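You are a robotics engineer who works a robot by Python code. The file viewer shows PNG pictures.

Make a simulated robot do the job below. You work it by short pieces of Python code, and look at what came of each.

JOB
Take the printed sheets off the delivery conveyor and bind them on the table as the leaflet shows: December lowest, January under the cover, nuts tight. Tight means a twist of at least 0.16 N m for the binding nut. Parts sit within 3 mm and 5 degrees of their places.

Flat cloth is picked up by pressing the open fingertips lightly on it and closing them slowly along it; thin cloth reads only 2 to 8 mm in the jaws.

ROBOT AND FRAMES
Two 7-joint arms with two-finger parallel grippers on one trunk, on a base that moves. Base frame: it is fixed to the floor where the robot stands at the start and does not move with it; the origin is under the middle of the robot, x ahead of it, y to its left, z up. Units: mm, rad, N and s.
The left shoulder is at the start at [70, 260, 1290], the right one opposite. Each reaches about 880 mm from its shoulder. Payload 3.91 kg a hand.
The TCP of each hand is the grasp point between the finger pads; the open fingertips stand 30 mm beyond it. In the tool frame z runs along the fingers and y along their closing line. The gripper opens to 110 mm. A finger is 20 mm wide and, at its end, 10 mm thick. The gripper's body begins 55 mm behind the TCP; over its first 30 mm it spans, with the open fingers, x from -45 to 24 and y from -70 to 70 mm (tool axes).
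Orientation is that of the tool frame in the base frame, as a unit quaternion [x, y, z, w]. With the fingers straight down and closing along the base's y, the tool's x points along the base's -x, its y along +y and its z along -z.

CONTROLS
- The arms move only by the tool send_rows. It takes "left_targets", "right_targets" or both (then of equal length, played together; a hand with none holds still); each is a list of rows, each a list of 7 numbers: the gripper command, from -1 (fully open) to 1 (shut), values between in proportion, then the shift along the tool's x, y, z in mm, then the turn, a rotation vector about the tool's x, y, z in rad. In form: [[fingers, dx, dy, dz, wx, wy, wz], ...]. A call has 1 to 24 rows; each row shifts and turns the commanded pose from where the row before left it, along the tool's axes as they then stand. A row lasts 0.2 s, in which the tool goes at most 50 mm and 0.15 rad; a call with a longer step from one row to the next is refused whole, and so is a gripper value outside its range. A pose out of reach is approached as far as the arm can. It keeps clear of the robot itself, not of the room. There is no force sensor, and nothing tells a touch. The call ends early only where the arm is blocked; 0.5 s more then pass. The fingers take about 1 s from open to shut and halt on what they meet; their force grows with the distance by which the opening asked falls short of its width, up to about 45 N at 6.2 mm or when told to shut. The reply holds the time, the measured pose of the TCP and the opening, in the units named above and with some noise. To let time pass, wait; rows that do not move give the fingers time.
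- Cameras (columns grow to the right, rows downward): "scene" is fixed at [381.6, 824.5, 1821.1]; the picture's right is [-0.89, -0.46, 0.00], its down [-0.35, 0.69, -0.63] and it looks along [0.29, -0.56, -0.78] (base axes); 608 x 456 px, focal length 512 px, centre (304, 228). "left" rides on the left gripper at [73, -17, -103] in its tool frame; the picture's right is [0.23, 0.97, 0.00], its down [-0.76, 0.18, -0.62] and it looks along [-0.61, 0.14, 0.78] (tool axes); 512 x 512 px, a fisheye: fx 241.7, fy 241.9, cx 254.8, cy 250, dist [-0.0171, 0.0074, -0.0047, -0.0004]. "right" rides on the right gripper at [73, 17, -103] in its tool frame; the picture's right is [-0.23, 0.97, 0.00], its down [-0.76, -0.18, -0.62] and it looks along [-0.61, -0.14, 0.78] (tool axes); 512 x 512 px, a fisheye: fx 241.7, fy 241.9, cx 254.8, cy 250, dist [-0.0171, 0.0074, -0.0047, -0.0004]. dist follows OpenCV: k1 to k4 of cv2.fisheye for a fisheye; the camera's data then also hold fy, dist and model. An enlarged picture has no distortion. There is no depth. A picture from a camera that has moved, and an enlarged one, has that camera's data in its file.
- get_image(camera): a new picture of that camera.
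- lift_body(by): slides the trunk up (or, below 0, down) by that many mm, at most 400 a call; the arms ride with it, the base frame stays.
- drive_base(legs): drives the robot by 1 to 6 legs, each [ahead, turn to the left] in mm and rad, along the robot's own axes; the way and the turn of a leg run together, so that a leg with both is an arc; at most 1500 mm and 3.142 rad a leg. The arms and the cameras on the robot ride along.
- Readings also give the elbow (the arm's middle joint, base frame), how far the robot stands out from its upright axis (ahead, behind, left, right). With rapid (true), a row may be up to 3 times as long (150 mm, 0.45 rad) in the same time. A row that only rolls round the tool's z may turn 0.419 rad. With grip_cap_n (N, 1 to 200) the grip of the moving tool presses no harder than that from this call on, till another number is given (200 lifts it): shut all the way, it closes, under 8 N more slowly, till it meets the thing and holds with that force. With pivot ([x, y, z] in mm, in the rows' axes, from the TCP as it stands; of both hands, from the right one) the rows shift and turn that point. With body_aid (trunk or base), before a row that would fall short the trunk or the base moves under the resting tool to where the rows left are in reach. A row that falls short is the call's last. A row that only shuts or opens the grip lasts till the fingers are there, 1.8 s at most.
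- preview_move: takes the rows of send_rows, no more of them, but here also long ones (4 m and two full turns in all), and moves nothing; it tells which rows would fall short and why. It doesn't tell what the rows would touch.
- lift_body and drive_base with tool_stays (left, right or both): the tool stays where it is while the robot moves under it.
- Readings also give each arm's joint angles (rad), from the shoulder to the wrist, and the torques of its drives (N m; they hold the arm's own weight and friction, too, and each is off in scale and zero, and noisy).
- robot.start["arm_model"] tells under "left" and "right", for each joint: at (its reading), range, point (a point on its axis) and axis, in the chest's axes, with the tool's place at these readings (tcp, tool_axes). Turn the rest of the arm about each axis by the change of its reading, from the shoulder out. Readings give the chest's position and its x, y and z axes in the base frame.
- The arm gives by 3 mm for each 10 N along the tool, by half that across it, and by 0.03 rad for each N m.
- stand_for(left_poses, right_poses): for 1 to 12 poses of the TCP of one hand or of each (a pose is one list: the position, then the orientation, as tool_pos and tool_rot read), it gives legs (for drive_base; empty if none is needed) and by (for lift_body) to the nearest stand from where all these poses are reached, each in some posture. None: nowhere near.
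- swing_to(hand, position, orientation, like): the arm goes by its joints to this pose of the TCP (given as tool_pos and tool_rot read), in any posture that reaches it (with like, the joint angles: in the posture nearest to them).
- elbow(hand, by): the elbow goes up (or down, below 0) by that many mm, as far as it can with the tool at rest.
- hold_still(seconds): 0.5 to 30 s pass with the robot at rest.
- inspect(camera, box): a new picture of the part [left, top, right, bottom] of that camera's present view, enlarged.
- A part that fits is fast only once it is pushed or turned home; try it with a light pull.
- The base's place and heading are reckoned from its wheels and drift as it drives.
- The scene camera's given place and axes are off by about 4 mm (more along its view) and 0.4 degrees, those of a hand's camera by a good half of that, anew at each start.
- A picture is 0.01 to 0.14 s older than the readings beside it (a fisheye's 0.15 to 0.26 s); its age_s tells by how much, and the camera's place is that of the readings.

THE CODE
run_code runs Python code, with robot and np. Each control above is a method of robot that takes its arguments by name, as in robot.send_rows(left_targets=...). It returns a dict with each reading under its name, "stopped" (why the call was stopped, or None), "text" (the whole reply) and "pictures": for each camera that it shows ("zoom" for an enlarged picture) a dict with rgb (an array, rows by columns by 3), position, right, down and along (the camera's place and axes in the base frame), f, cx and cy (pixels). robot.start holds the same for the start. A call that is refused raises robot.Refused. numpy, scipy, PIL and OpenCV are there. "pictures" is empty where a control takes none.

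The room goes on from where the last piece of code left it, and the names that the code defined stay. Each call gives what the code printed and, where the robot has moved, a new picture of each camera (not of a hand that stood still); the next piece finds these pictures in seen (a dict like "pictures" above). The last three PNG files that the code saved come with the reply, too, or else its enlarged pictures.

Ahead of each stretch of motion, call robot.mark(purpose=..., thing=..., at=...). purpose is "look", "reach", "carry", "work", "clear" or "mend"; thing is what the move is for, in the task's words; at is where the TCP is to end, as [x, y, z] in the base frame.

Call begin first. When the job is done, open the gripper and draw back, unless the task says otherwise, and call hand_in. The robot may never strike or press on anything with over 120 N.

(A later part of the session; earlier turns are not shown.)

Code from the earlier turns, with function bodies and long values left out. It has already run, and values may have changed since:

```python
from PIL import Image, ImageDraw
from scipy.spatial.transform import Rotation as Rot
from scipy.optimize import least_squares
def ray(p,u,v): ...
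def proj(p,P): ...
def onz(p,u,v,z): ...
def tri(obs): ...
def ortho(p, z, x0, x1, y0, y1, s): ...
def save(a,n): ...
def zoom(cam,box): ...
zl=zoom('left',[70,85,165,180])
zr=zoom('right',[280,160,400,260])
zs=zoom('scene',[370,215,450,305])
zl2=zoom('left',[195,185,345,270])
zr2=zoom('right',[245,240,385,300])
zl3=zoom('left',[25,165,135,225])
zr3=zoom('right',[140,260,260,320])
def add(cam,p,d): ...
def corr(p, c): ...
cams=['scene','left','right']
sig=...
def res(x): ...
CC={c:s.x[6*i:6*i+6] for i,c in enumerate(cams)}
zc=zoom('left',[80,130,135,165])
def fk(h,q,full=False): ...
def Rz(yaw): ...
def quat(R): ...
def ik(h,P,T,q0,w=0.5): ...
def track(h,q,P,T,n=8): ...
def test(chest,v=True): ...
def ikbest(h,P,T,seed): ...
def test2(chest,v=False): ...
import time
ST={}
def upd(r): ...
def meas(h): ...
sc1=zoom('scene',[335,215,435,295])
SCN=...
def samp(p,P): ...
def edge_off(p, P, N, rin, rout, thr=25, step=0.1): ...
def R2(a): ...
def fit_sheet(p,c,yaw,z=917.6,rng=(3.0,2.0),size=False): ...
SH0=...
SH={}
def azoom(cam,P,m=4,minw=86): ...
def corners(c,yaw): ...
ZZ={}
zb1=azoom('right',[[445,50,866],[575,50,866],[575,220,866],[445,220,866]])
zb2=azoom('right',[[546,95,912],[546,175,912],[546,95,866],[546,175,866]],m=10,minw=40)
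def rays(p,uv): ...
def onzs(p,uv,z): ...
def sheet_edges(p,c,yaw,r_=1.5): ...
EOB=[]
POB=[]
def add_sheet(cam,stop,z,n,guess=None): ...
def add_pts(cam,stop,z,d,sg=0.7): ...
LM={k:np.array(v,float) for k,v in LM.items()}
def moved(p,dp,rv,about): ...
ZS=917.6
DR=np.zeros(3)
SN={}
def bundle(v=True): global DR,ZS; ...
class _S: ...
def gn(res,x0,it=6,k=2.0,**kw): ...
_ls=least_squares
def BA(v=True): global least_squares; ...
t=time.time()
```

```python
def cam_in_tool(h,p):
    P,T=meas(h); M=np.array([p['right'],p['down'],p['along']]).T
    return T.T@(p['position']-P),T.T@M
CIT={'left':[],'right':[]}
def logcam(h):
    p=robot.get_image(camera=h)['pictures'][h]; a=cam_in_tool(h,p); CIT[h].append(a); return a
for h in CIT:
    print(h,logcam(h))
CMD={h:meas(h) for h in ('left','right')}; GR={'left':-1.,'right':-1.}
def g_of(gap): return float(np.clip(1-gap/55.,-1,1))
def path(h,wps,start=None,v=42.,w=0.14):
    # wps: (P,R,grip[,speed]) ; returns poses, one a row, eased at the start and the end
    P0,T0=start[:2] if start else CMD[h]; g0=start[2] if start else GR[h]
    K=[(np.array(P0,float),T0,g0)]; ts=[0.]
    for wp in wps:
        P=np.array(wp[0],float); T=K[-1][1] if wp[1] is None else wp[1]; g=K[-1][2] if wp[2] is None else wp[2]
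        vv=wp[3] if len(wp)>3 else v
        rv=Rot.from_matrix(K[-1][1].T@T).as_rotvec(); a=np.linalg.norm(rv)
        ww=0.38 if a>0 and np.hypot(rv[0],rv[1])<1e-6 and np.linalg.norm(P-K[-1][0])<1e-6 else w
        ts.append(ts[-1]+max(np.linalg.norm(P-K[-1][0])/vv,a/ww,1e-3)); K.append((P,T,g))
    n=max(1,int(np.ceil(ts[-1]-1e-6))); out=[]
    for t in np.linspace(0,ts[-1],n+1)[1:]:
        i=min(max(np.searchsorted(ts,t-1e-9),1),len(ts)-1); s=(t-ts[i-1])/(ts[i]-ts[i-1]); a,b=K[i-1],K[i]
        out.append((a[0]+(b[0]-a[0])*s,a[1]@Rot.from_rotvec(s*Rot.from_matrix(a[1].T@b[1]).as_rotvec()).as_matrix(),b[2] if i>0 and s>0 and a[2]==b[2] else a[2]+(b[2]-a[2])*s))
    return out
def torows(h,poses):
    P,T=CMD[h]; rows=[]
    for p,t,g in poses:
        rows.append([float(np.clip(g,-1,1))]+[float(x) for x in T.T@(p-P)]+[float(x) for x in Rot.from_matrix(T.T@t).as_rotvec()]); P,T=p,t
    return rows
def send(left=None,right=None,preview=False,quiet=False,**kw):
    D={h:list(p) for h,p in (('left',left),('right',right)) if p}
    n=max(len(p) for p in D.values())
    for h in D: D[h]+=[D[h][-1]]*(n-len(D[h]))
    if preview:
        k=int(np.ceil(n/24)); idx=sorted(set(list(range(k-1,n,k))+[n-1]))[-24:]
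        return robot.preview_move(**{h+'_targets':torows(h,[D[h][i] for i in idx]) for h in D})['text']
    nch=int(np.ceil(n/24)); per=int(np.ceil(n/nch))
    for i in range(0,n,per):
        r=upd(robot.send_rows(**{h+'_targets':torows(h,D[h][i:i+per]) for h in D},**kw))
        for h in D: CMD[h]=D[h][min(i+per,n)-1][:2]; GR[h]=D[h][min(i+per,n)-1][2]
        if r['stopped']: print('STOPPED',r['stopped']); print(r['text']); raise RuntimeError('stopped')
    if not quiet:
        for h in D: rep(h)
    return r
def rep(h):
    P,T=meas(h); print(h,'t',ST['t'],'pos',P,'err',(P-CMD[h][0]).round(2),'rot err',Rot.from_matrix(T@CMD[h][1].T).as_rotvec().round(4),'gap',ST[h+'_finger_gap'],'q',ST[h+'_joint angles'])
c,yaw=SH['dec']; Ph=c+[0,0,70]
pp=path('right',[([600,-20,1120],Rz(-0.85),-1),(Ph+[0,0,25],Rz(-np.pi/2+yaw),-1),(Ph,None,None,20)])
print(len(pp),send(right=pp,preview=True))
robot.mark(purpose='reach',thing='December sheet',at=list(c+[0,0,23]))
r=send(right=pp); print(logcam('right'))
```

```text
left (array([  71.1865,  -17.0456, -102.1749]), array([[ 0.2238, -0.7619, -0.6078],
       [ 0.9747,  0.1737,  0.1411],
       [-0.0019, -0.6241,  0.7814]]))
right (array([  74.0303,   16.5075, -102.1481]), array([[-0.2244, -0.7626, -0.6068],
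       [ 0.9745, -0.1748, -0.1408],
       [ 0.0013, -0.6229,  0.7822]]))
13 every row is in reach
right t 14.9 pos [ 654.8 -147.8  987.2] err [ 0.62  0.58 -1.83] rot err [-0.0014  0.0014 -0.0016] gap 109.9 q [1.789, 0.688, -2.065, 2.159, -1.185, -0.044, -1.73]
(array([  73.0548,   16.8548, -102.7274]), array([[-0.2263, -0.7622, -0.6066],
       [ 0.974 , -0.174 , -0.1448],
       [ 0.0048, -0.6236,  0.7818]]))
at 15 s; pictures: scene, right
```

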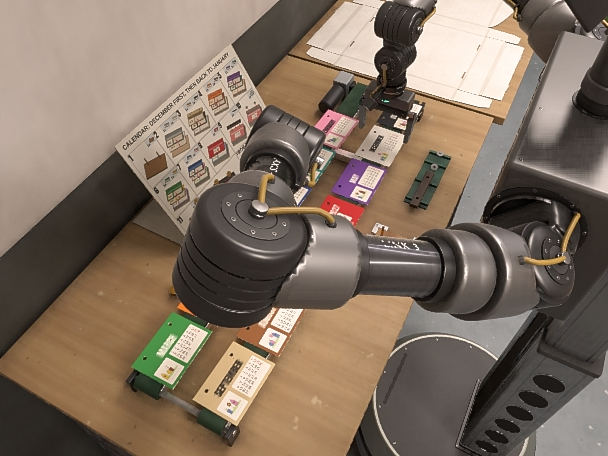

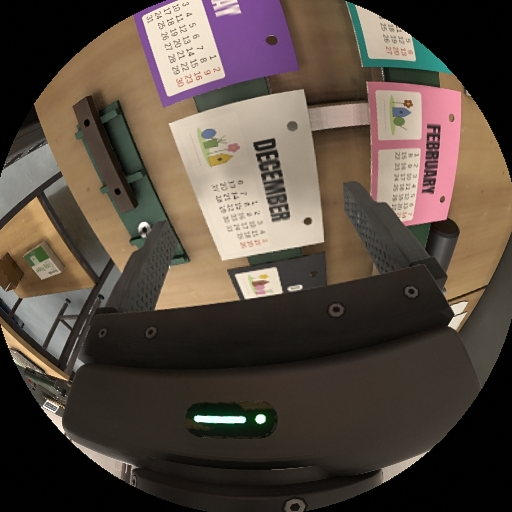

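```python
zd=azoom('right',corners(*SH['dec']),m=6); zf=azoom('right',corners(*SH['feb']),m=6); zm=azoom('right',corners(*SH['may']),m=4)
for n,z in (('dec',zd),('feb',zf),('may',zm)):
    c,yaw,sz,k,e=fit_sheet(corr(z,CC['right']),SH[n][0],SH[n][1],z=ZS,rng=(3.5,3.5,3.5,3,2,1.5))
    print(n,(c-SH[n][0]).round(1),round(np.degrees(yaw-SH[n][1]),2),sz.round(1),k,round(e,2),z['f'])
f1=zoom('right',[120,205,206,291]); f2=zoom('right',[320,165,406,251])
save(zd['rgb'],'a.png'); save(f1['rgb'],'b.png'); save(f2['rgb'],'c.png')
```

```text
dec [0.9 1.  0. ] 0.03 [ 94.3 129. ] 88 0.03 522.8
feb [-0.4  1.4  0. ] -0.01 [ 94.7 129.2] 75 0.05 243.8
may [0.6 0.5 0. ] 0.0 [ 94.2 130. ] 51 0.02 204.9
at 15 s; pictures: a.png, b.png, c.png
```

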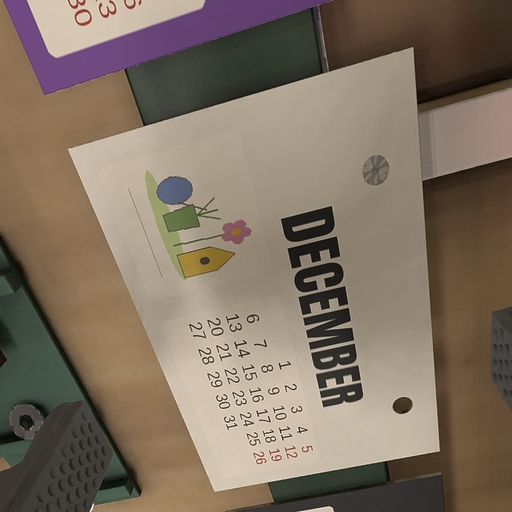

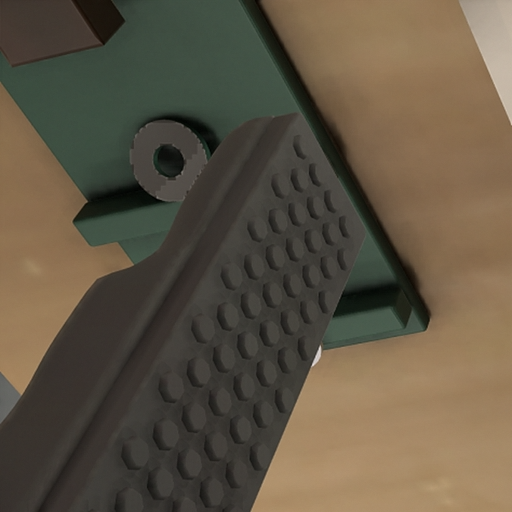

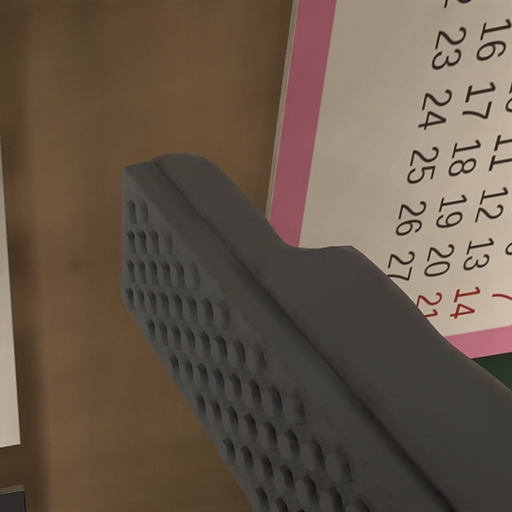

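```python
import inspect as _i
src_noise=np.array([.6,.6,.6,.002,.002,.002])
def bundle(v=True):
    global ZS,DR
    stops=sorted({(o[0],o[1]) for o in EOB+POB if o[0]!='scene'}); sn=list(SH); ln=list(LM)
    x0=np.r_[np.concatenate([CC[c] for c in cams]),DR,ZS,np.array([[*SH[n][0][:2],SH[n][1]] for n in sn]).ravel(),np.array([LM[k] for k in ln]).ravel(),np.concatenate([SN.get(s,np.zeros(6)) for s in stops])]
    a=22; b=a+3*len(sn); c_=b+3*len(ln)
    def res(x,det=False):
        C={c:x[6*i:6*i+6] for i,c in enumerate(cams)}; S=x[a:b].reshape(-1,3); X=x[b:c_].reshape(-1,3); N=x[c_:].reshape(-1,6)
        r=[C[c]/sig[c] for c in cams]+[x[18:21]/[4,4,.01],(N/src_noise).ravel()]
        cache={}
        def cam(c,s,z):
            if (c,s) not in cache:
                p=corr(z,C[c])
                if c!='scene':
                    n=N[stops.index((c,s))]; p=moved(p,n[:3],n[3:],p['position'])
                if s==0: p=moved(p,np.r_[x[18:20],0],[0,0,x[20]],np.array([225.,125,0]))
                cache[c,s]=p
            p=dict(cache[c,s]); p.update(f=z['f'],cx=z['cx'],cy=z['cy']); return p
        for c,s,z,n,nn,d,uv in EOB:
            P=onzs(cam(c,s,z),uv,x[21]); sp=S[sn.index(n)]
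            e=(((P-[sp[0],sp[1],0])@R2(sp[2]))*nn).sum(1)-d; r.append(e/0.12)
            if det: print(c,s,n,round(float(abs(e).max()),2),end='; ')
        for c,s,z,ks,uv,sg in POB:
            e=proj(cam(c,s,z),X[[ln.index(k) for k in ks]])-uv; r.append(e.ravel()/sg)
            if det: print('\n',c,s,dict(zip(ks,np.linalg.norm(e,axis=1).round(1).tolist())),end='')
        return np.concatenate(r)
    s=gn(res,x0); x=s.x
    for i,c in enumerate(cams): CC[c]=x[6*i:6*i+6]
    DR=x[18:21]; ZS=x[21]
    for n,sp in zip(sn,x[a:b].reshape(-1,3)): SH[n]=(np.array([sp[0],sp[1],ZS]),sp[2])
    for k,X in zip(ln,x[b:c_].reshape(-1,3)): LM[k]=X
    for k,n in zip(stops,x[c_:].reshape(-1,6)): SN[k]=n
    if v: res(x,True)
    sd=np.sqrt(np.abs(np.diag(np.linalg.inv(s.jac.T@s.jac))))
    print('\nrms',np.sqrt(np.mean(s.fun**2)),'ZS',ZS,'+-',sd[21],'DR',DR)
    for i,c in enumerate(cams): print(c,CC[c],sd[6*i:6*i+6])
    for k in ln: print(k,LM[k].round(2),end='; ')
    print()
for n,z in (('dec',zd),('feb',zf),('may',zm)): add_sheet('right',2,z,n)
bundle(False); print(SN)
def true_cam(h,stop,z):
    p=corr(z,CC[h]); n=SN[h,stop]; return moved(p,n[:3],n[3:],p['position'])
P,T=meas('right')
for z,uv,y in ((f1,(299,114),-55),(f1,(364,236),-55),(f2,(123,167),55),(f2,(122,300),55)):
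    o,d=ray(true_cam('right',2,z),*uv); o=T.T@(o-P); d=T.T@d
    print('on pad plane',(o+d*(y-o[1])/d[1]).round(1),'on z=30',(o+d*(30-o[2])/d[2]).round(1))
print(SH['dec'],CMD['right'][0],P)
```

```text
rms 1.0279856146693016 ZS 918.6327859650303 +- 1.6773658184600617 DR [-1.0377 -0.6803  0.0087]
scene [ 1.0419  0.8857 -9.5833 -0.0086  0.0008 -0.0042] [1.2162 1.2977 1.4711 0.0003 0.0012 0.0015]
left [ 0.4584  2.1341 -0.9294 -0.0007  0.0004  0.0009] [0.7282 1.1741 1.3615 0.0014 0.0017 0.0018]
right [-0.0234 -0.4924  3.8178 -0.0003  0.0006  0.0046] [0.4905 1.1175 1.3597 0.0013 0.0015 0.0016]
sNR [455.17  60.9  866.76]; sNL [454.08 211.71 867.02]; sFR [571.32  61.59 866.93]; sFL [570.04 212.63 867.07]; bNR [461.66  67.92 866.62]; bNL [460.98 204.85 869.14]; bFR [563.75  69.04 871.01]; bFL [562.98 205.92 867.03]; tR [548.07  96.66 912.38]; tL [547.37 176.92 912.65]; 
{('left', 0): array([ 0.0024,  0.048 ,  0.4068,  0.0006, -0.001 , -0.0015]), ('left', 1): array([ 0.0015,  0.0469, -0.2422, -0.0009, -0.0004,  0.0014]), ('right', 0): array([ 0.0134, -0.0887, -0.2554, -0.0006,  0.0005,  0.0011]), ('right', 1): array([-0.0128,  0.0386, -0.4977,  0.0015, -0.0008, -0.0006]), ('right', 2): array([ 0.0343, -0.0705,  0.6885,  0.0001,  0.0001, -0.001 ])}
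on pad plane [ 10.6 -55.   24. ] on z=30 [  7.7 -58.5  30. ]
on pad plane [ -8.1 -55.   23.5] on z=30 [-12.3 -58.8  30. ]
on pad plane [ 9.1 55.  27.4] on z=30 [ 7.9 55.8 30. ]
on pad plane [-10.2  55.   27.3] on z=30 [-12.   55.8  30. ]
(array([ 654.7793, -148.3115,  918.6328]), np.float64(0.0016782697953203374)) [ 654.1812 -148.3796  989.0337] [ 654.8 -147.8  987.2]
at 15 s; pictures: none, as the robot has not moved
```

```python
def rebase(h,kp=1.,kr=1.):
    P,T=meas(h); p,t=CMD[h]
    CMD[h]=(p+kp*(P-p),Rot.from_rotvec(kr*Rot.from_matrix(T@t.T).as_rotvec()).as_matrix()@t)
rebase('right',0.9,0.5)
c,yaw=SH['dec']; Pg=np.array([c[0],c[1],940.])
robot.mark(purpose='reach',thing='December sheet',at=list(Pg))
pp=path('right',[(Pg+[0,0,14],Rz(-np.pi/2+yaw),-1,34),(Pg,None,None,14)])
pp.append((Pg,pp[-1][1],-1)); pp.append((Pg,pp[-1][1],1))
r=send(right=pp,grip_cap_n=15)
zd=azoom('right',corners(*SH['dec']),m=6)
f1=zoom('right',[130,205,216,291]); f2=zoom('right',[310,165,396,251])
save(zd['rgb'],'a.png'); save(f1['rgb'],'b.png'); save(f2['rgb'],'c.png')
```

```text
right t 17.1 pos [ 653.9 -149.1  941.4] err [-0.88 -0.79  1.4 ] rot err [0.0028 0.     0.0012] gap 94.1 q [1.67, 0.675, -2.101, 2.091, -1.121, -0.157, -1.791]
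at 17 s; pictures: scene, right, a.png, b.png, c.png
```

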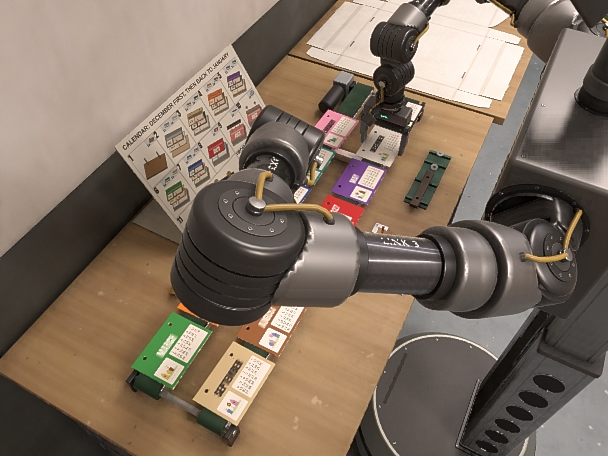

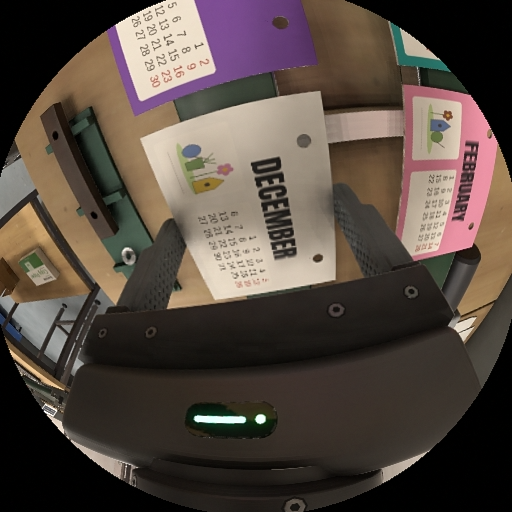

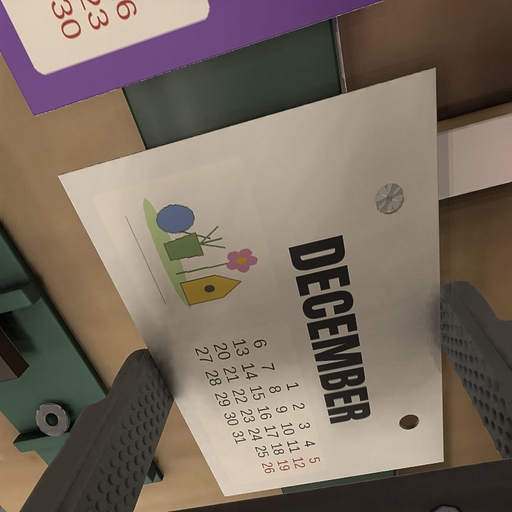

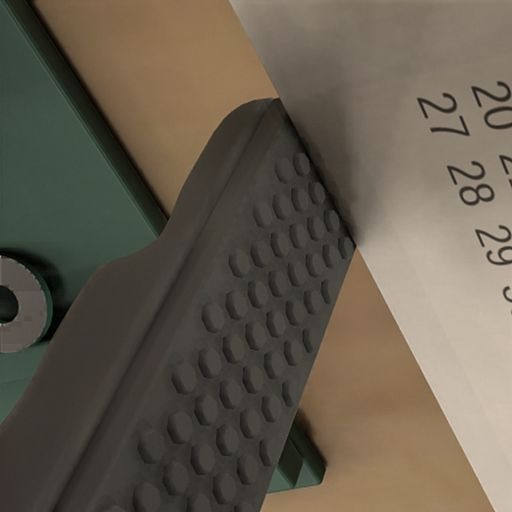

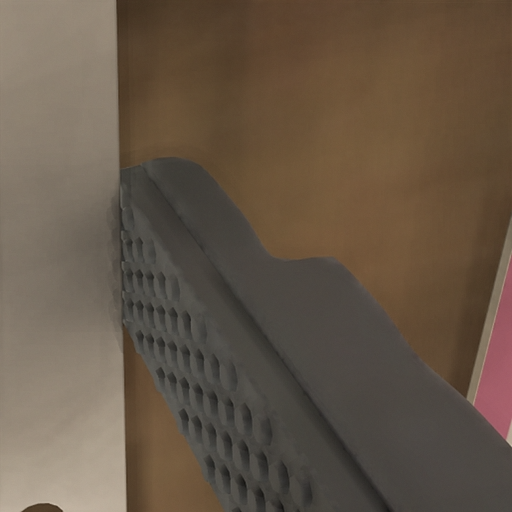

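```python
def camM(p):
    M=np.array([p['right'],p['down'],p['along']],float).T; U,_,Vt=np.linalg.svd(M); return U@Vt
def circle_pts(p,c,M,r,inward=True,r_=1.0,n=36,thr=18):
    a=np.linspace(0,2*np.pi,n,endpoint=False); U=np.c_[np.cos(a),np.sin(a),0*a]@M.T
    N=-U if inward else U; P=c+U*r
    o=edge_off(p,P,N,r_,r_+.5,thr=thr,step=0.05); ok=~np.isnan(o)
    return (P+N*o[:,None])[ok],U[ok]
def fit_circle(p,c,M,r,inward=True,rs=(2.0,1.2,0.6),thr=18,fixr=False):
    c=np.array(c,float)
    for r_ in rs:
        Q,U=circle_pts(p,c,M,r,inward,r_,thr=thr)
        if len(Q)<8: return c,r,0,9
        q=((Q-c)@M)[:,:2]
        s=_ls(lambda x:np.r_[np.linalg.norm(q-x[:2],axis=1)-x[2],(x[2]-r)*(10 if fixr else .3)],[0,0,r],loss='cauchy',f_scale=0.1)
        c=c+M@[s.x[0],s.x[1],0]; rr=s.x[2]
    return c,rr,int((abs(s.fun)<.2).sum()-1),float(np.median(abs(s.fun)))
def fit_rect6(p,c,M,W=47.5,H=65,rs=(4,4,3,2,1.2),tilt_sd=0.05):
    c=np.array(c,float); M=M.copy(); M0=M.copy()
    loc=[];nn=[]
    for t in np.linspace(-(H-3),H-3,41): loc+=[[W,t,0],[-W,t,0]]; nn+=[[1,0,0],[-1,0,0]]
    for t in np.linspace(-(W-3),W-3,31): loc+=[[t,H,0],[t,-H,0]]; nn+=[[0,1,0],[0,-1,0]]
    loc=np.array(loc,float); nn=np.array(nn,float); d=(loc*nn).sum(1)
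    for r_ in rs:
        P=c+loc@M.T; N=nn@M.T; o=edge_off(p,P,N,r_,r_+1); ok=~np.isnan(o)
        D=(P+N*o[:,None])[ok]-p['position']
        def f(x):
            Mx=M@Rot.from_rotvec(x[3:]).as_matrix(); cx=c+x[:3]; n=Mx[:,2]
            Q=p['position']+D*(((cx-p['position'])@n)/(D@n))[:,None]
            return np.r_[((((Q-cx)@Mx)*nn[ok]).sum(1)-d[ok])/0.15,Rot.from_matrix(M0.T@Mx).as_rotvec()[:2]/tilt_sd]
        s=gn(f,np.zeros(6),it=4,k=max(1.0,r_))
        c=c+s.x[:3]; M=M@Rot.from_rotvec(s.x[3:]).as_matrix()
    return c,M,int((abs(s.fun[:-2])<2).sum()),float(np.median(abs(s.fun))*.15)
pc=corr(zd,CC['right'])
c,M,k,e=fit_rect6(pc,SH['dec'][0],R2(SH['dec'][1])); print(c,Rot.from_matrix(M).as_rotvec(),k,e)
for sy in (40,-40):
    zh=azoom('right',c+M@[35.5,sy,0]); hc,rr,k,e=fit_circle(corr(zh,CC['right']),c+M@[35.5,sy,0],M,3.75)
    print('hole',M.T@(hc-c),rr,k,e)
Mc=camM(pc); HELD={'right':(Mc.T@(c-pc['position']),Mc.T@M)}
print('in tool',CMD['right'][1].T@(c-CMD['right'][0]))
```

```text
[ 617.9928 -140.6803 1041.4023] [-0.     -0.     -0.0636] 0 2.31275585454092e-33
hole [36.9201 38.4489  0.    ] 3.75 0 9
hole [ 35.5 -40.   -0. ] 3.75 0 9
in tool [   7.693   -36.7736 -101.4023]
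at 17 s; pictures: 109_zoom.png, 111_zoom.png
```

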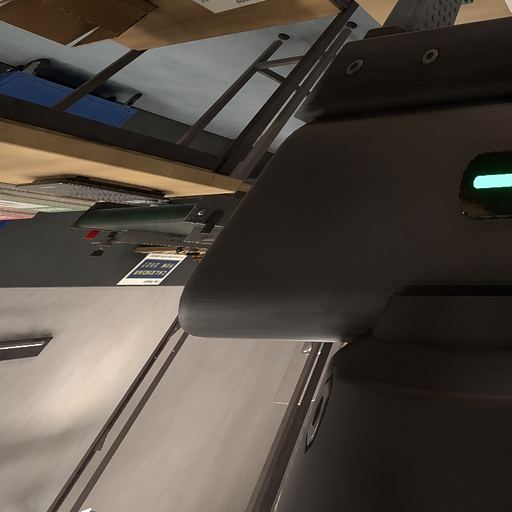

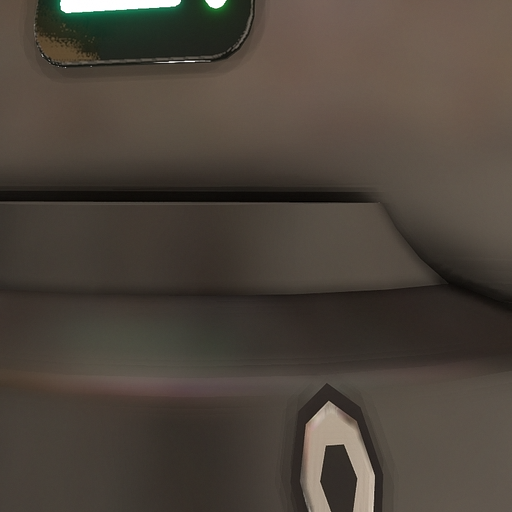

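```python
def fit_rect6(p,c,M,W=47.5,H=65,rs=(4,4,3,2,1.2),tilt_sd=0.05,draw=None):
    c=np.array(c,float); M=M.copy(); M0=M.copy(); o0=np.array(p['position'])
    loc=[];nn=[]
    for t in np.linspace(-(H-3),H-3,41): loc+=[[W,t,0],[-W,t,0]]; nn+=[[1,0,0],[-1,0,0]]
    for t in np.linspace(-(W-3),W-3,31): loc+=[[t,H,0],[t,-H,0]]; nn+=[[0,1,0],[0,-1,0]]
    loc=np.array(loc,float); nn=np.array(nn,float); tg=np.c_[-nn[:,1],nn[:,0],nn[:,2]]
    for r_ in rs:
        P=c+loc@M.T; N=nn@M.T; o=edge_off(p,P,N,r_,r_+1); ok=~np.isnan(o)
        D=(P+N*o[:,None])[ok]-o0
        def f(x):
            Mx=M@Rot.from_rotvec(x[3:]).as_matrix(); cx=c+x[:3]
            n=np.cross(cx+loc[ok]@Mx.T-o0,tg[ok]@Mx.T); n/=np.linalg.norm(n,axis=1)[:,None]
            return np.r_[(D*n).sum(1)/0.1,Rot.from_matrix(M0.T@Mx).as_rotvec()[:2]/tilt_sd]
        s=gn(f,np.zeros(6),it=4,k=max(1.0,r_))
        c=c+s.x[:3]; M=M@Rot.from_rotvec(s.x[3:]).as_matrix()
    if draw:
        im=Image.fromarray(p['rgb']); dr=ImageDraw.Draw(im)
        for (u,v),e in zip(proj(p,D+o0),s.fun): dr.ellipse([u-1,v-1,u+1,v+1],fill='lime' if abs(e)<2 else 'red')
        im.save(draw)
    return c,M,int((abs(s.fun[:-2])<2).sum()),float(np.median(abs(s.fun))*.1)
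c,M,k,e=fit_rect6(pc,SH['dec'][0],R2(SH['dec'][1]),draw='a.png'); print(c,Rot.from_matrix(M).as_rotvec(),k,e)
for sy,nm in ((40,'b.png'),(-40,'c.png')):
    zh=azoom('right',c+M@[35.5,sy,0]); hc,rr,k,e=fit_circle(corr(zh,CC['right']),c+M@[35.5,sy,0],M,3.75); save(zh['rgb'],nm)
    print('hole',M.T@(hc-c),rr,k,e)
Mc=camM(pc); HELD={'right':(Mc.T@(c-pc['position']),Mc.T@M)}
print('in tool',CMD['right'][1].T@(c-CMD['right'][0]))
```

```text
[-49749.3283 -25366.3178 169611.3629] [ 0.      0.     -0.9698] 0 3.625394791195529e-33
hole [35.5 40.  -0. ] 3.75 0 9
hole [ 35.5 -40.    0. ] 3.75 0 9
in tool [ -25133.3792  -50446.3592 -168671.3629]
at 17 s; pictures: a.png, b.png, c.png
```

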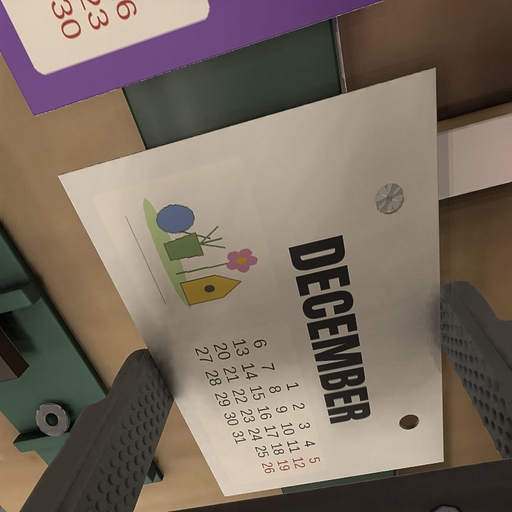

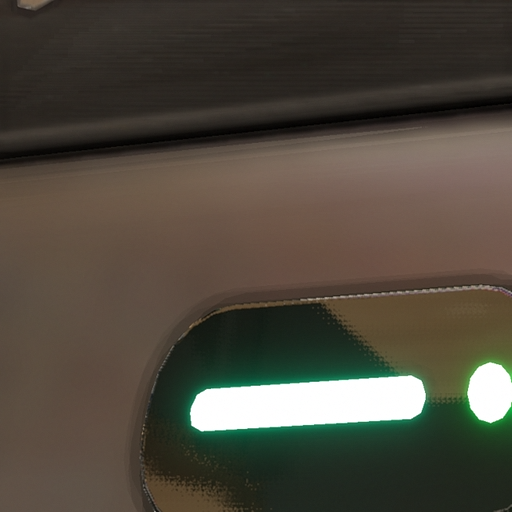

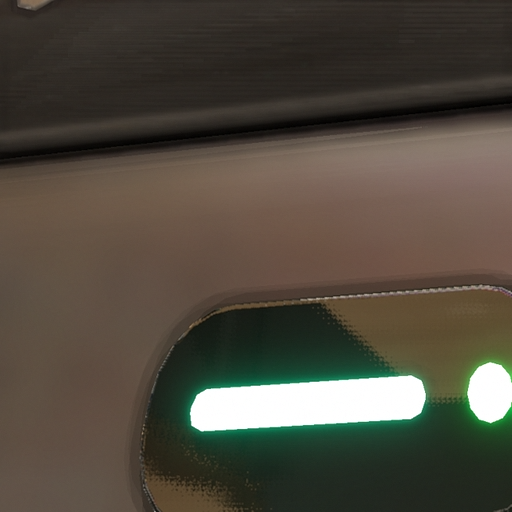

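```python
print(SH['dec'],pc['position'],pc['f'],pc['cx'],pc['cy'])
uv=proj(pc,corners(*SH['dec'])); print(uv)
print(fit_sheet(pc,SH['dec'][0],SH['dec'][1],z=ZS))
print(fit_rect6(pc,SH['dec'][0],R2(SH['dec'][1]),rs=(4,),draw='a.png'))
```

```text
(array([ 654.7793, -148.3115,  918.6328]), np.float64(0.0016782697953203374)) [ 669.5252  -78.8283 1041.4023] 421.6 295.7 406.9
[[441.2549  54.3803]
 [448.0077 456.2954]
 [227.8888 491.7489]
 [ 61.2274 165.902 ]]
(array([ 652.7362, -150.4781,  918.6328]), np.float64(-0.0010513700419435199), array([ 95.6861, 130.7203]), np.int64(88), np.float64(0.035173456140816795))
(array([ 652.9201, -150.0624,  919.4257]), array([[ 1.    ,  0.0017,  0.0032],
       [-0.0017,  1.    , -0.0014],
       [-0.0032,  0.0014,  1.    ]]), 131, 0.032770469298402105)
at 17 s; pictures: a.png
```

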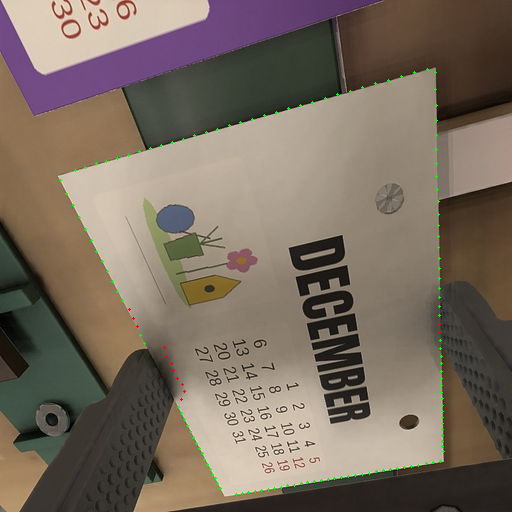

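```python
for rs in [(4,),(4,4),(4,4,3),(4,4,3,2),(4,4,3,2,1.2)]:
    c,M,k,e=fit_rect6(pc,SH['dec'][0],R2(SH['dec'][1]),rs=rs); print(rs,c,Rot.from_matrix(M).as_rotvec(),k,e)
```

```text
(4,) [ 652.9201 -150.0624  919.4257] [ 0.0014  0.0032 -0.0017] 131 0.032770469298402105
(4, 4) [-49749.3283 -25366.3178 169611.3629] [ 1.5945  0.3779 -0.966 ] 0 97.39370730879676
(4, 4, 3) [-49749.3283 -25366.3178 169611.3629] [-0.     -0.     -0.9698] 0 9.619490411469224e-14
(4, 4, 3, 2) [-49749.3283 -25366.3178 169611.3629] [ 0.      0.     -0.9698] 0 2.6083497390001996e-26
(4, 4, 3, 2, 1.2) [-49749.3283 -25366.3178 169611.3629] [ 0.      0.     -0.9698] 0 3.625394791195529e-33
at 17 s; pictures: none, as the robot has not moved
```

```python
from scipy.ndimage import gaussian_filter1d
def edge_off(p,P,N,rin,rout,thr=22,step=0.05):
    s=np.arange(-rin-.6,rout+.6,step)
    C=samp(p,P[:,None,:]+N[:,None,:]*s[None,:,None])
    offs=np.full(len(P),np.nan)
    T=np.cross(N,[0,0,1.]); u0=proj(p,P); un=proj(p,P+.1*N)-u0; ut=proj(p,P+.1*T)-u0
    ut/=np.linalg.norm(ut,axis=1)[:,None]+1e-12
    px=np.abs(un[:,0]*ut[:,1]-un[:,1]*ut[:,0])*10
    for i in range(len(P)):
        c=C[i]
        if np.isnan(c).any() or px[i]<.3: continue
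        sg=0.9/px[i]/step
        g=np.linalg.norm(gaussian_filter1d(c,sg,axis=0,order=1,mode='nearest'),axis=1)*sg*3.2
        pk=np.where((g[1:-1]>g[:-2])&(g[1:-1]>=g[2:])&(g[1:-1]>thr)&(s[1:-1]>-rin)&(s[1:-1]<rout))[0]+1
        if not len(pk): continue
        j=pk[0]
        near=[q for q in pk if q-j<4.5*sg and g[q]>3*g[j]]
        if near: j=near[0]
        offs[i]=s[j]+step*0.5*(g[j-1]-g[j+1])/(g[j-1]-2*g[j]+g[j+1])
    return offs
c,M,k,e=fit_rect6(pc,SH['dec'][0],R2(SH['dec'][1]),draw='a.png'); print(c,Rot.from_matrix(M).as_rotvec(),k,e)
for sy,nm in ((40,'b.png'),(-40,'c.png')):
    zh=azoom('right',c+M@[35.5,sy,0]); hc,rr,k,e=fit_circle(corr(zh,CC['right']),c+M@[35.5,sy,0],M,3.75); save(zh['rgb'],nm)
    print('hole',M.T@(hc-c),rr,k,e)
Mc=camM(pc); HELD={'right':(Mc.T@(c-pc['position']),Mc.T@M)}
print('in tool',CMD['right'][1].T@(c-CMD['right'][0]))
```

```text
[ 652.8964 -150.0722  919.4561] [ 0.0022  0.0022 -0.0016] 138 0.017926092138202065
hole [35.0083 40.0064 -0.    ] 3.8153763847103415 30 0.033652988181448684
hole [ 35.1103 -40.1438  -0.    ] 3.7616374769115435 36 0.022129154397515727
in tool [-1.7575 -1.8859 20.5439]
at 17 s; pictures: a.png, b.png, c.png
```

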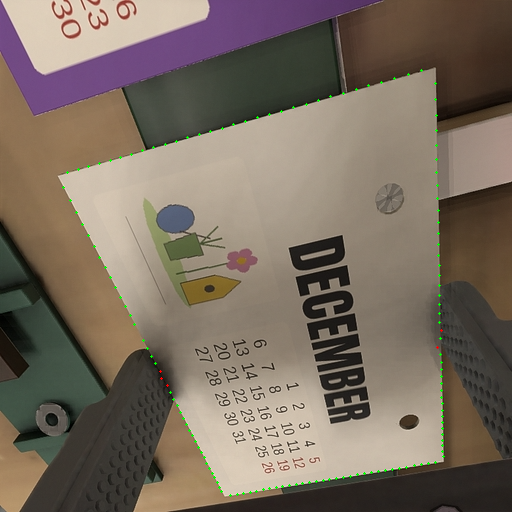

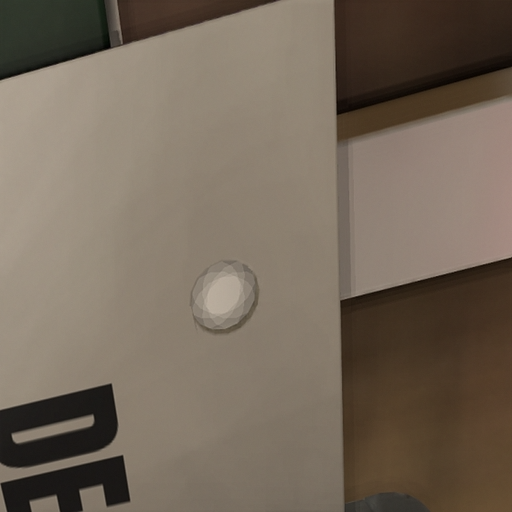

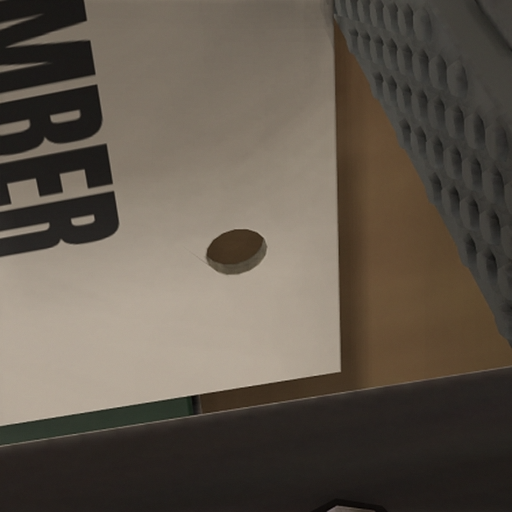

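```python
pm=(LM['tR']+LM['tL'])/2; dv=LM['tL']-LM['tR']; YB=np.arctan2(-dv[0],dv[1]); CB=pm-R2(YB)@[35,0,0]; print(CB,YB)
Ph=np.array([CB[0],CB[1],943.]); Th=Rz(-np.pi/2+YB); P0=CMD['right'][0]
robot.mark(purpose='carry',thing='December sheet',at=[CB[0],CB[1],900])
pp=path('right',[(P0+[0,0,22],None,1,16),(P0+[-15,20,45],None,1,32),(Ph+[8,-25,35],Th,1),(Ph+[0,0,14],None,1,26),(Ph,None,1,12)])
r=send(right=pp)
p=robot.get_image(camera='right')['pictures']['right']
def held_world(h,p):
    pc=corr(p,CC[h]); Mc=camM(pc); return pc['position']+Mc@HELD[h][0],Mc@HELD[h][1]
c,M=held_world('right',p)
zs_=azoom('right',c+np.array([[47.5,65,0],[47.5,-65,0],[-47.5,-65,0],[-47.5,65,0]])@M.T,m=8)
c2,M2,k,e=fit_rect6(corr(zs_,CC['right']),c,M,draw='a.png'); print(c2,c2-c,Rot.from_matrix(M2).as_rotvec(),Rot.from_matrix(M2@M.T).as_rotvec(),k,e)
za=azoom('right',[LM['sFL']]); zb=azoom('right',[LM['sNL']]); save(za['rgb'],'b.png'); save(zb['rgb'],'c.png')
print(proj(corr(za,CC['right']),LM['sFL']),proj(corr(zb,CC['right']),LM['sNL']))
```

```text
[512.7227 136.4851 912.5146] 0.008637063529281834
right t 20.0 pos [511.8 136.8 943.3] err [-0.92  0.31  0.3 ] rot err [ 0.0028  0.     -0.0002] gap 94.0 q [1.616, -0.225, -1.946, 2.15, -1.216, -0.171, -0.82]
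[510.2782 136.0058 921.1197] [ 0.0101  0.0864 -0.0194] [0.0032 0.0031 0.0049] [-0.0007  0.0006 -0.0005] 135 0.02090745916520831
[216.0975 324.8081] [307.6134 317.752 ]
at 20 s; pictures: scene, right, a.png, b.png, c.png
```

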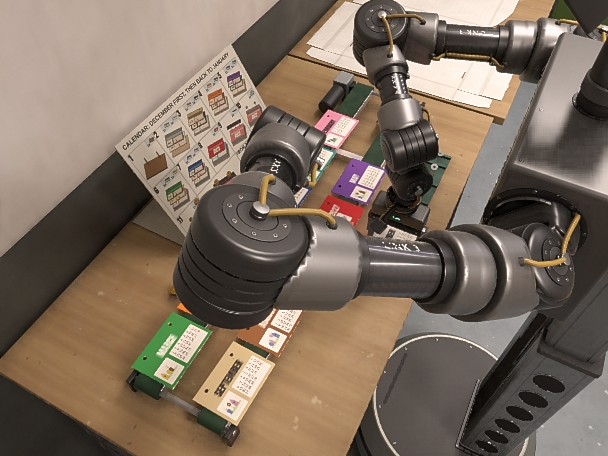

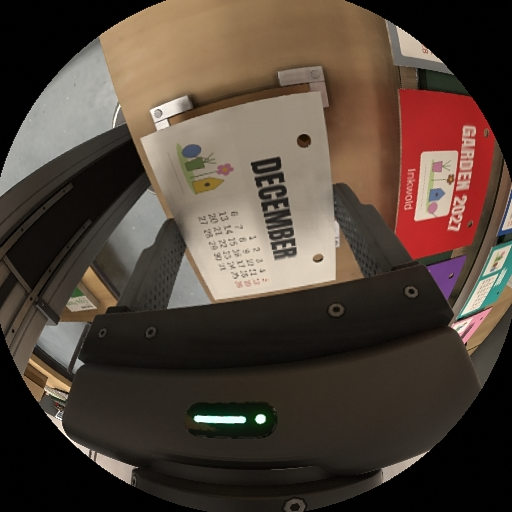

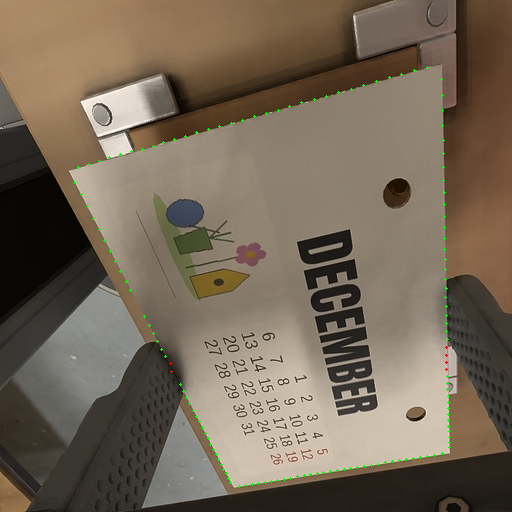

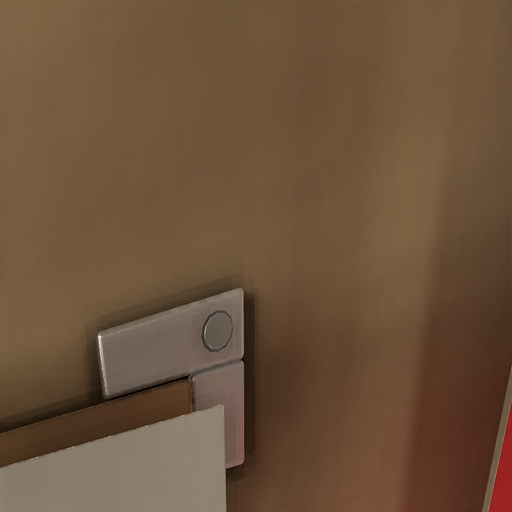

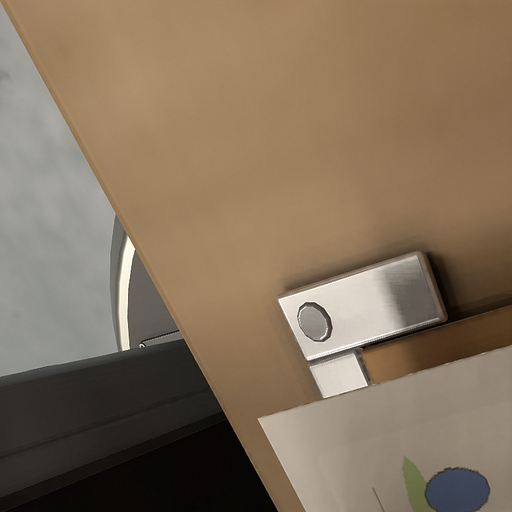

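```python
Mc=camM(corr(zs_,CC['right'])); HELD['right']=(Mc.T@(c2-corr(zs_,CC['right'])['position']),Mc.T@M2)
zc_=azoom('right',corners(*SH['cov']),m=4)
print(add_sheet('right',3,zc_,'cov'))
add_pts('right',3,za,{'sFL':(217.5,330.5)},0.5); add_pts('right',3,zb,{'sNL':(314.5,321)},0.5)
bundle(False); print(SN['right',3])
pt=true_cam('right',3,zs_); Mc=camM(pt); c=pt['position']+Mc@HELD['right'][0]; M=Mc@HELD['right'][1]
print('sheet',c,Rot.from_matrix(M).as_rotvec())
print('hole L - post',c+M@[35,40,0]-LM['tL'],'hole R - post',c+M@[35,-40,0]-LM['tR'])
cw,Mw=held_world('right',zs_)
zh1=azoom('right',cw+Mw@[35,40,0],minw=44); zh2=azoom('right',cw+Mw@[40,-40,0],minw=60)
print(proj(true_cam('right',3,zh1),LM['tL']),proj(true_cam('right',3,zh2),[LM['tR'],LM['sFR']]))
```

```text
8

rms 1.0160159627591485 ZS 918.50546652111 +- 1.6586538163135138 DR [-0.8229 -0.832   0.0083]
scene [ 1.5223  1.0401 -9.524  -0.0086  0.0007 -0.0043] [1.1898 1.2686 1.4386 0.0003 0.0012 0.0014]
left [ 0.5009  1.7612 -1.0626 -0.0007  0.0004  0.0009] [0.6623 1.148  1.3482 0.0014 0.0016 0.0017]
right [-0.372  -0.4698  3.5537 -0.0009  0.0009  0.0043] [0.445  1.0932 1.3362 0.0011 0.0014 0.0015]
sNR [455.07  60.52 866.62]; sNL [454.03 211.25 866.75]; sFR [571.22  61.19 866.8 ]; sFL [570.05 212.16 866.87]; bNR [461.57  67.55 866.48]; bNL [460.92 204.47 869.  ]; bFR [563.62  68.67 871.03]; bFL [562.92 205.52 866.89]; tR [547.97  96.26 912.25]; tL [547.3  176.52 912.5 ]; 
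[-0.2021  0.7264  0.867  -0.0023  0.0002  0.0011]
sheet [509.8433 136.5609 922.4264] [0.0002 0.0034 0.0065]
hole L - post [-2.7149  0.2622  9.8109] hole R - post [-2.8744  0.5235 10.051 ]
[261.1618 234.3559] [[190.0198 194.7439]
 [318.0136 151.2659]]
at 20 s; pictures: 130_zoom.png, 132_zoom.png, 134_zoom.png
```

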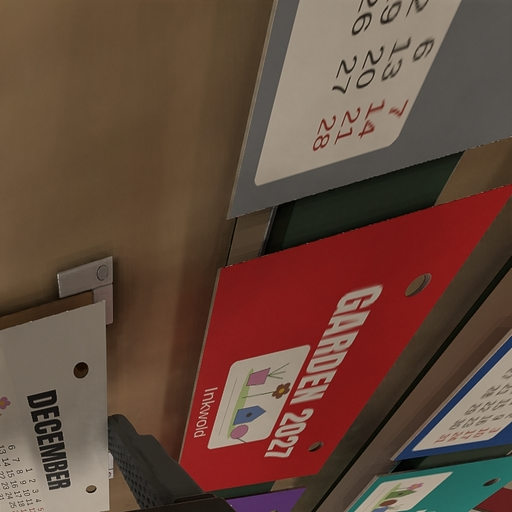

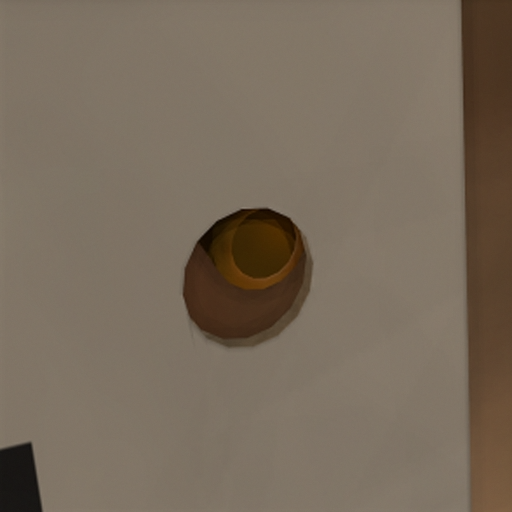

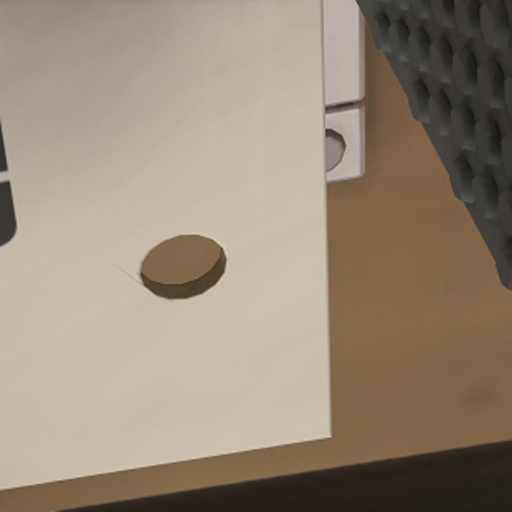

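```python
add_pts('right',3,zh1,{'tL':(261,249)},1.0); add_pts('right',3,zh2,{'sFR':(321,151)},2.0)
bundle(True); print(SN['right',3])
pt=true_cam('right',3,zs_); Mc=camM(pt); c=pt['position']+Mc@HELD['right'][0]; M=Mc@HELD['right'][1]
print('sheet',c,Rot.from_matrix(M).as_rotvec())
print('hole L - post',c+M@[35,40,0]-LM['tL'],'hole R - post',c+M@[35,-40,0]-LM['tR'])
for z,sy in ((zh1,40),(zh2,-40)):
    hc,rr,k,e=fit_circle(true_cam('right',3,z),c+M@[35,sy,0],M,3.8); print('hole',hc,M.T@(hc-c),rr,k,e)
def crop(z,u,v,w=40,k=6):
    im=Image.fromarray(z['rgb']).crop((int(u-w),int(v-w),int(u+w),int(v+w))).resize((2*w*k,2*w*k),Image.BICUBIC); return np.array(im)
im=np.hstack([crop(zb2,81,332,20,10),crop(zb2,429,235,20,10)]); save(np.clip(im*1.5,0,255),'a.png')
im=np.hstack([crop(sc1,295,66,20,10),crop(sc1,218,210,20,10)]); save(im,'b.png')
```

```text
scene 0 mar 0.12; scene 0 sep 0.4; scene 0 jul 0.15; scene 0 aug 0.24; scene 0 apr 0.15; scene 0 nov 0.36; scene 0 jan 0.12; scene 0 cov 0.19; scene 0 jun 0.24; scene 0 may 0.27; scene 0 feb 0.21; scene 0 dec 0.11; scene 0 oct 0.13; right 1 cov 0.13; right 1 may 0.13; right 1 dec 0.17; right 1 nov 0.4; right 1 jan 0.09; right 1 jun 0.09; left 1 nov 0.07; left 1 aug 0.13; left 1 sep 0.05; left 1 jul 0.19; left 1 apr 0.29; left 0 aug 0.32; left 0 sep 1.02; left 0 may 0.18; left 0 cov 0.15; right 0 may 0.17; right 0 cov 0.19; right 0 dec 0.22; right 2 dec 0.11; right 2 feb 0.19; right 2 may 0.13; right 3 cov 0.13; 
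 right 1 {'sNR': 0.5, 'sNL': 0.3, 'sFR': 0.2, 'sFL': 0.3, 'bNR': 1.0, 'bNL': 0.7, 'bFR': 0.0, 'bFL': 1.8}
 right 1 {'tR': 1.0, 'tL': 4.1}
 scene 0 {'sFR': 0.4, 'sFL': 0.2, 'sNL': 0.2, 'bFL': 0.8, 'bNL': 0.6, 'tR': 0.5, 'tL': 2.0}
 scene 0 {'sNR': 0.2, 'sNL': 0.6, 'bNR': 0.8}
 left 0 {'sNR': 0.8, 'sNL': 0.5, 'sFR': 0.5, 'sFL': 0.7, 'bNR': 2.2, 'bNL': 3.4}
 left 0 {'tR': 1.1, 'tL': 1.3, 'sFR': 0.8}
 right 0 {'sNR': 0.7, 'sNL': 0.4, 'sFR': 0.2, 'bNR': 0.9, 'tR': 1.4}
 right 3 {'sFL': 0.1}
 right 3 {'sNL': 0.2}
 right 3 {'tL': 0.6}
 right 3 {'sFR': 1.7}
rms 1.0642413418616676 ZS 918.5134679574525 +- 1.6585266465022361 DR [-0.8031 -0.931   0.0085]
scene [ 1.5516  1.0883 -9.526  -0.0085  0.0006 -0.0042] [1.1923 1.2687 1.4386 0.0003 0.0012 0.0014]
left [ 0.4837  1.7479 -1.095  -0.0007  0.0005  0.0009] [0.6629 1.1482 1.3488 0.0014 0.0016 0.0017]
right [-0.3454 -0.4891  3.5285 -0.001   0.0008  0.0044] [0.4476 1.0936 1.3361 0.0011 0.0014 0.0015]
sNR [455.08  60.51 866.64]; sNL [454.06 211.36 866.81]; sFR [571.32  61.16 866.8 ]; sFL [570.04 212.2  866.96]; bNR [461.58  67.54 866.5 ]; bNL [460.92 204.45 869.  ]; bFR [563.63  68.66 871.04]; bFL [562.91 205.51 866.9 ]; tR [547.97  96.26 912.28]; tL [547.31 175.72 912.07]; 
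[-0.18    0.9081  0.8364 -0.003   0.0003  0.0006]
sheet [509.8308 136.696  922.454 ] [-0.0004  0.0036  0.0058]
hole L - post [-2.7092  1.176  10.2361] hole R - post [-2.911   0.6423 10.0648]
hole [544.7345 176.7808 922.31  ] [35.1351 39.8823 -0.    ] 3.748289018671567 36 0.01608711036509103
hole [545.1854  96.7899 922.3447] [ 35.1234 -40.1099  -0.    ] 3.7603641471916087 35 0.020795214710439325
at 20 s; pictures: a.png, b.png
```

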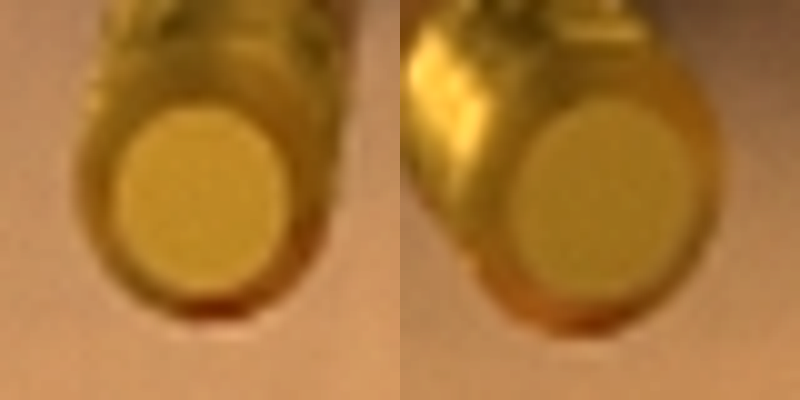

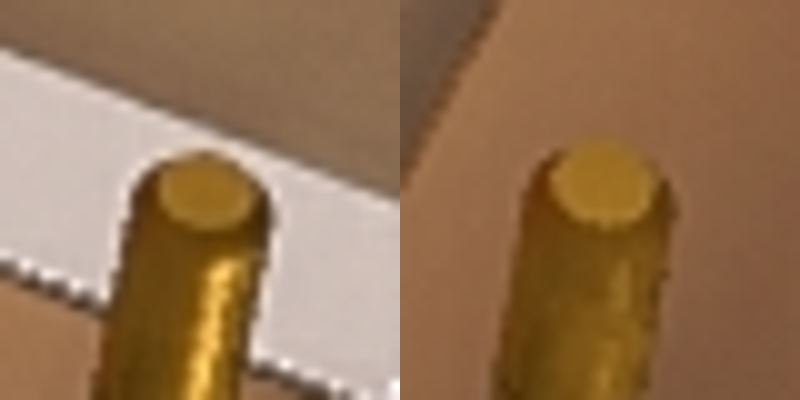

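```python
P0,T0=CMD['right']; Pn=P0+[2.8,-0.9,-6.0]; Tn=R2(0.0025)@T0
r=send(right=[(P0+[2.8,-0.9,-2],Tn,1),(Pn,Tn,1)])
p=robot.get_image(camera='right')['pictures']['right']
cw,Mw=held_world('right',p)
za=azoom('right',[LM['sFL']]); zb=azoom('right',[LM['sNL']])
zh1=azoom('right',cw+Mw@[35,40,0],minw=44); zh2=azoom('right',cw+Mw@[40,-40,0],minw=60)
save(np.hstack([za['rgb'],zb['rgb']]),'a.png'); save(zh1['rgb'],'b.png'); save(zh2['rgb'],'c.png')
```

```text
right t 20.7 pos [514.9 135.9 938.5] err [-0.62  0.31  1.5 ] rot err [ 0.0028  0.     -0.0027] gap 94.0 q [1.604, -0.22, -1.96, 2.136, -1.211, -0.182, -0.841]
at 21 s; pictures: scene, right, a.png, b.png, c.png
```

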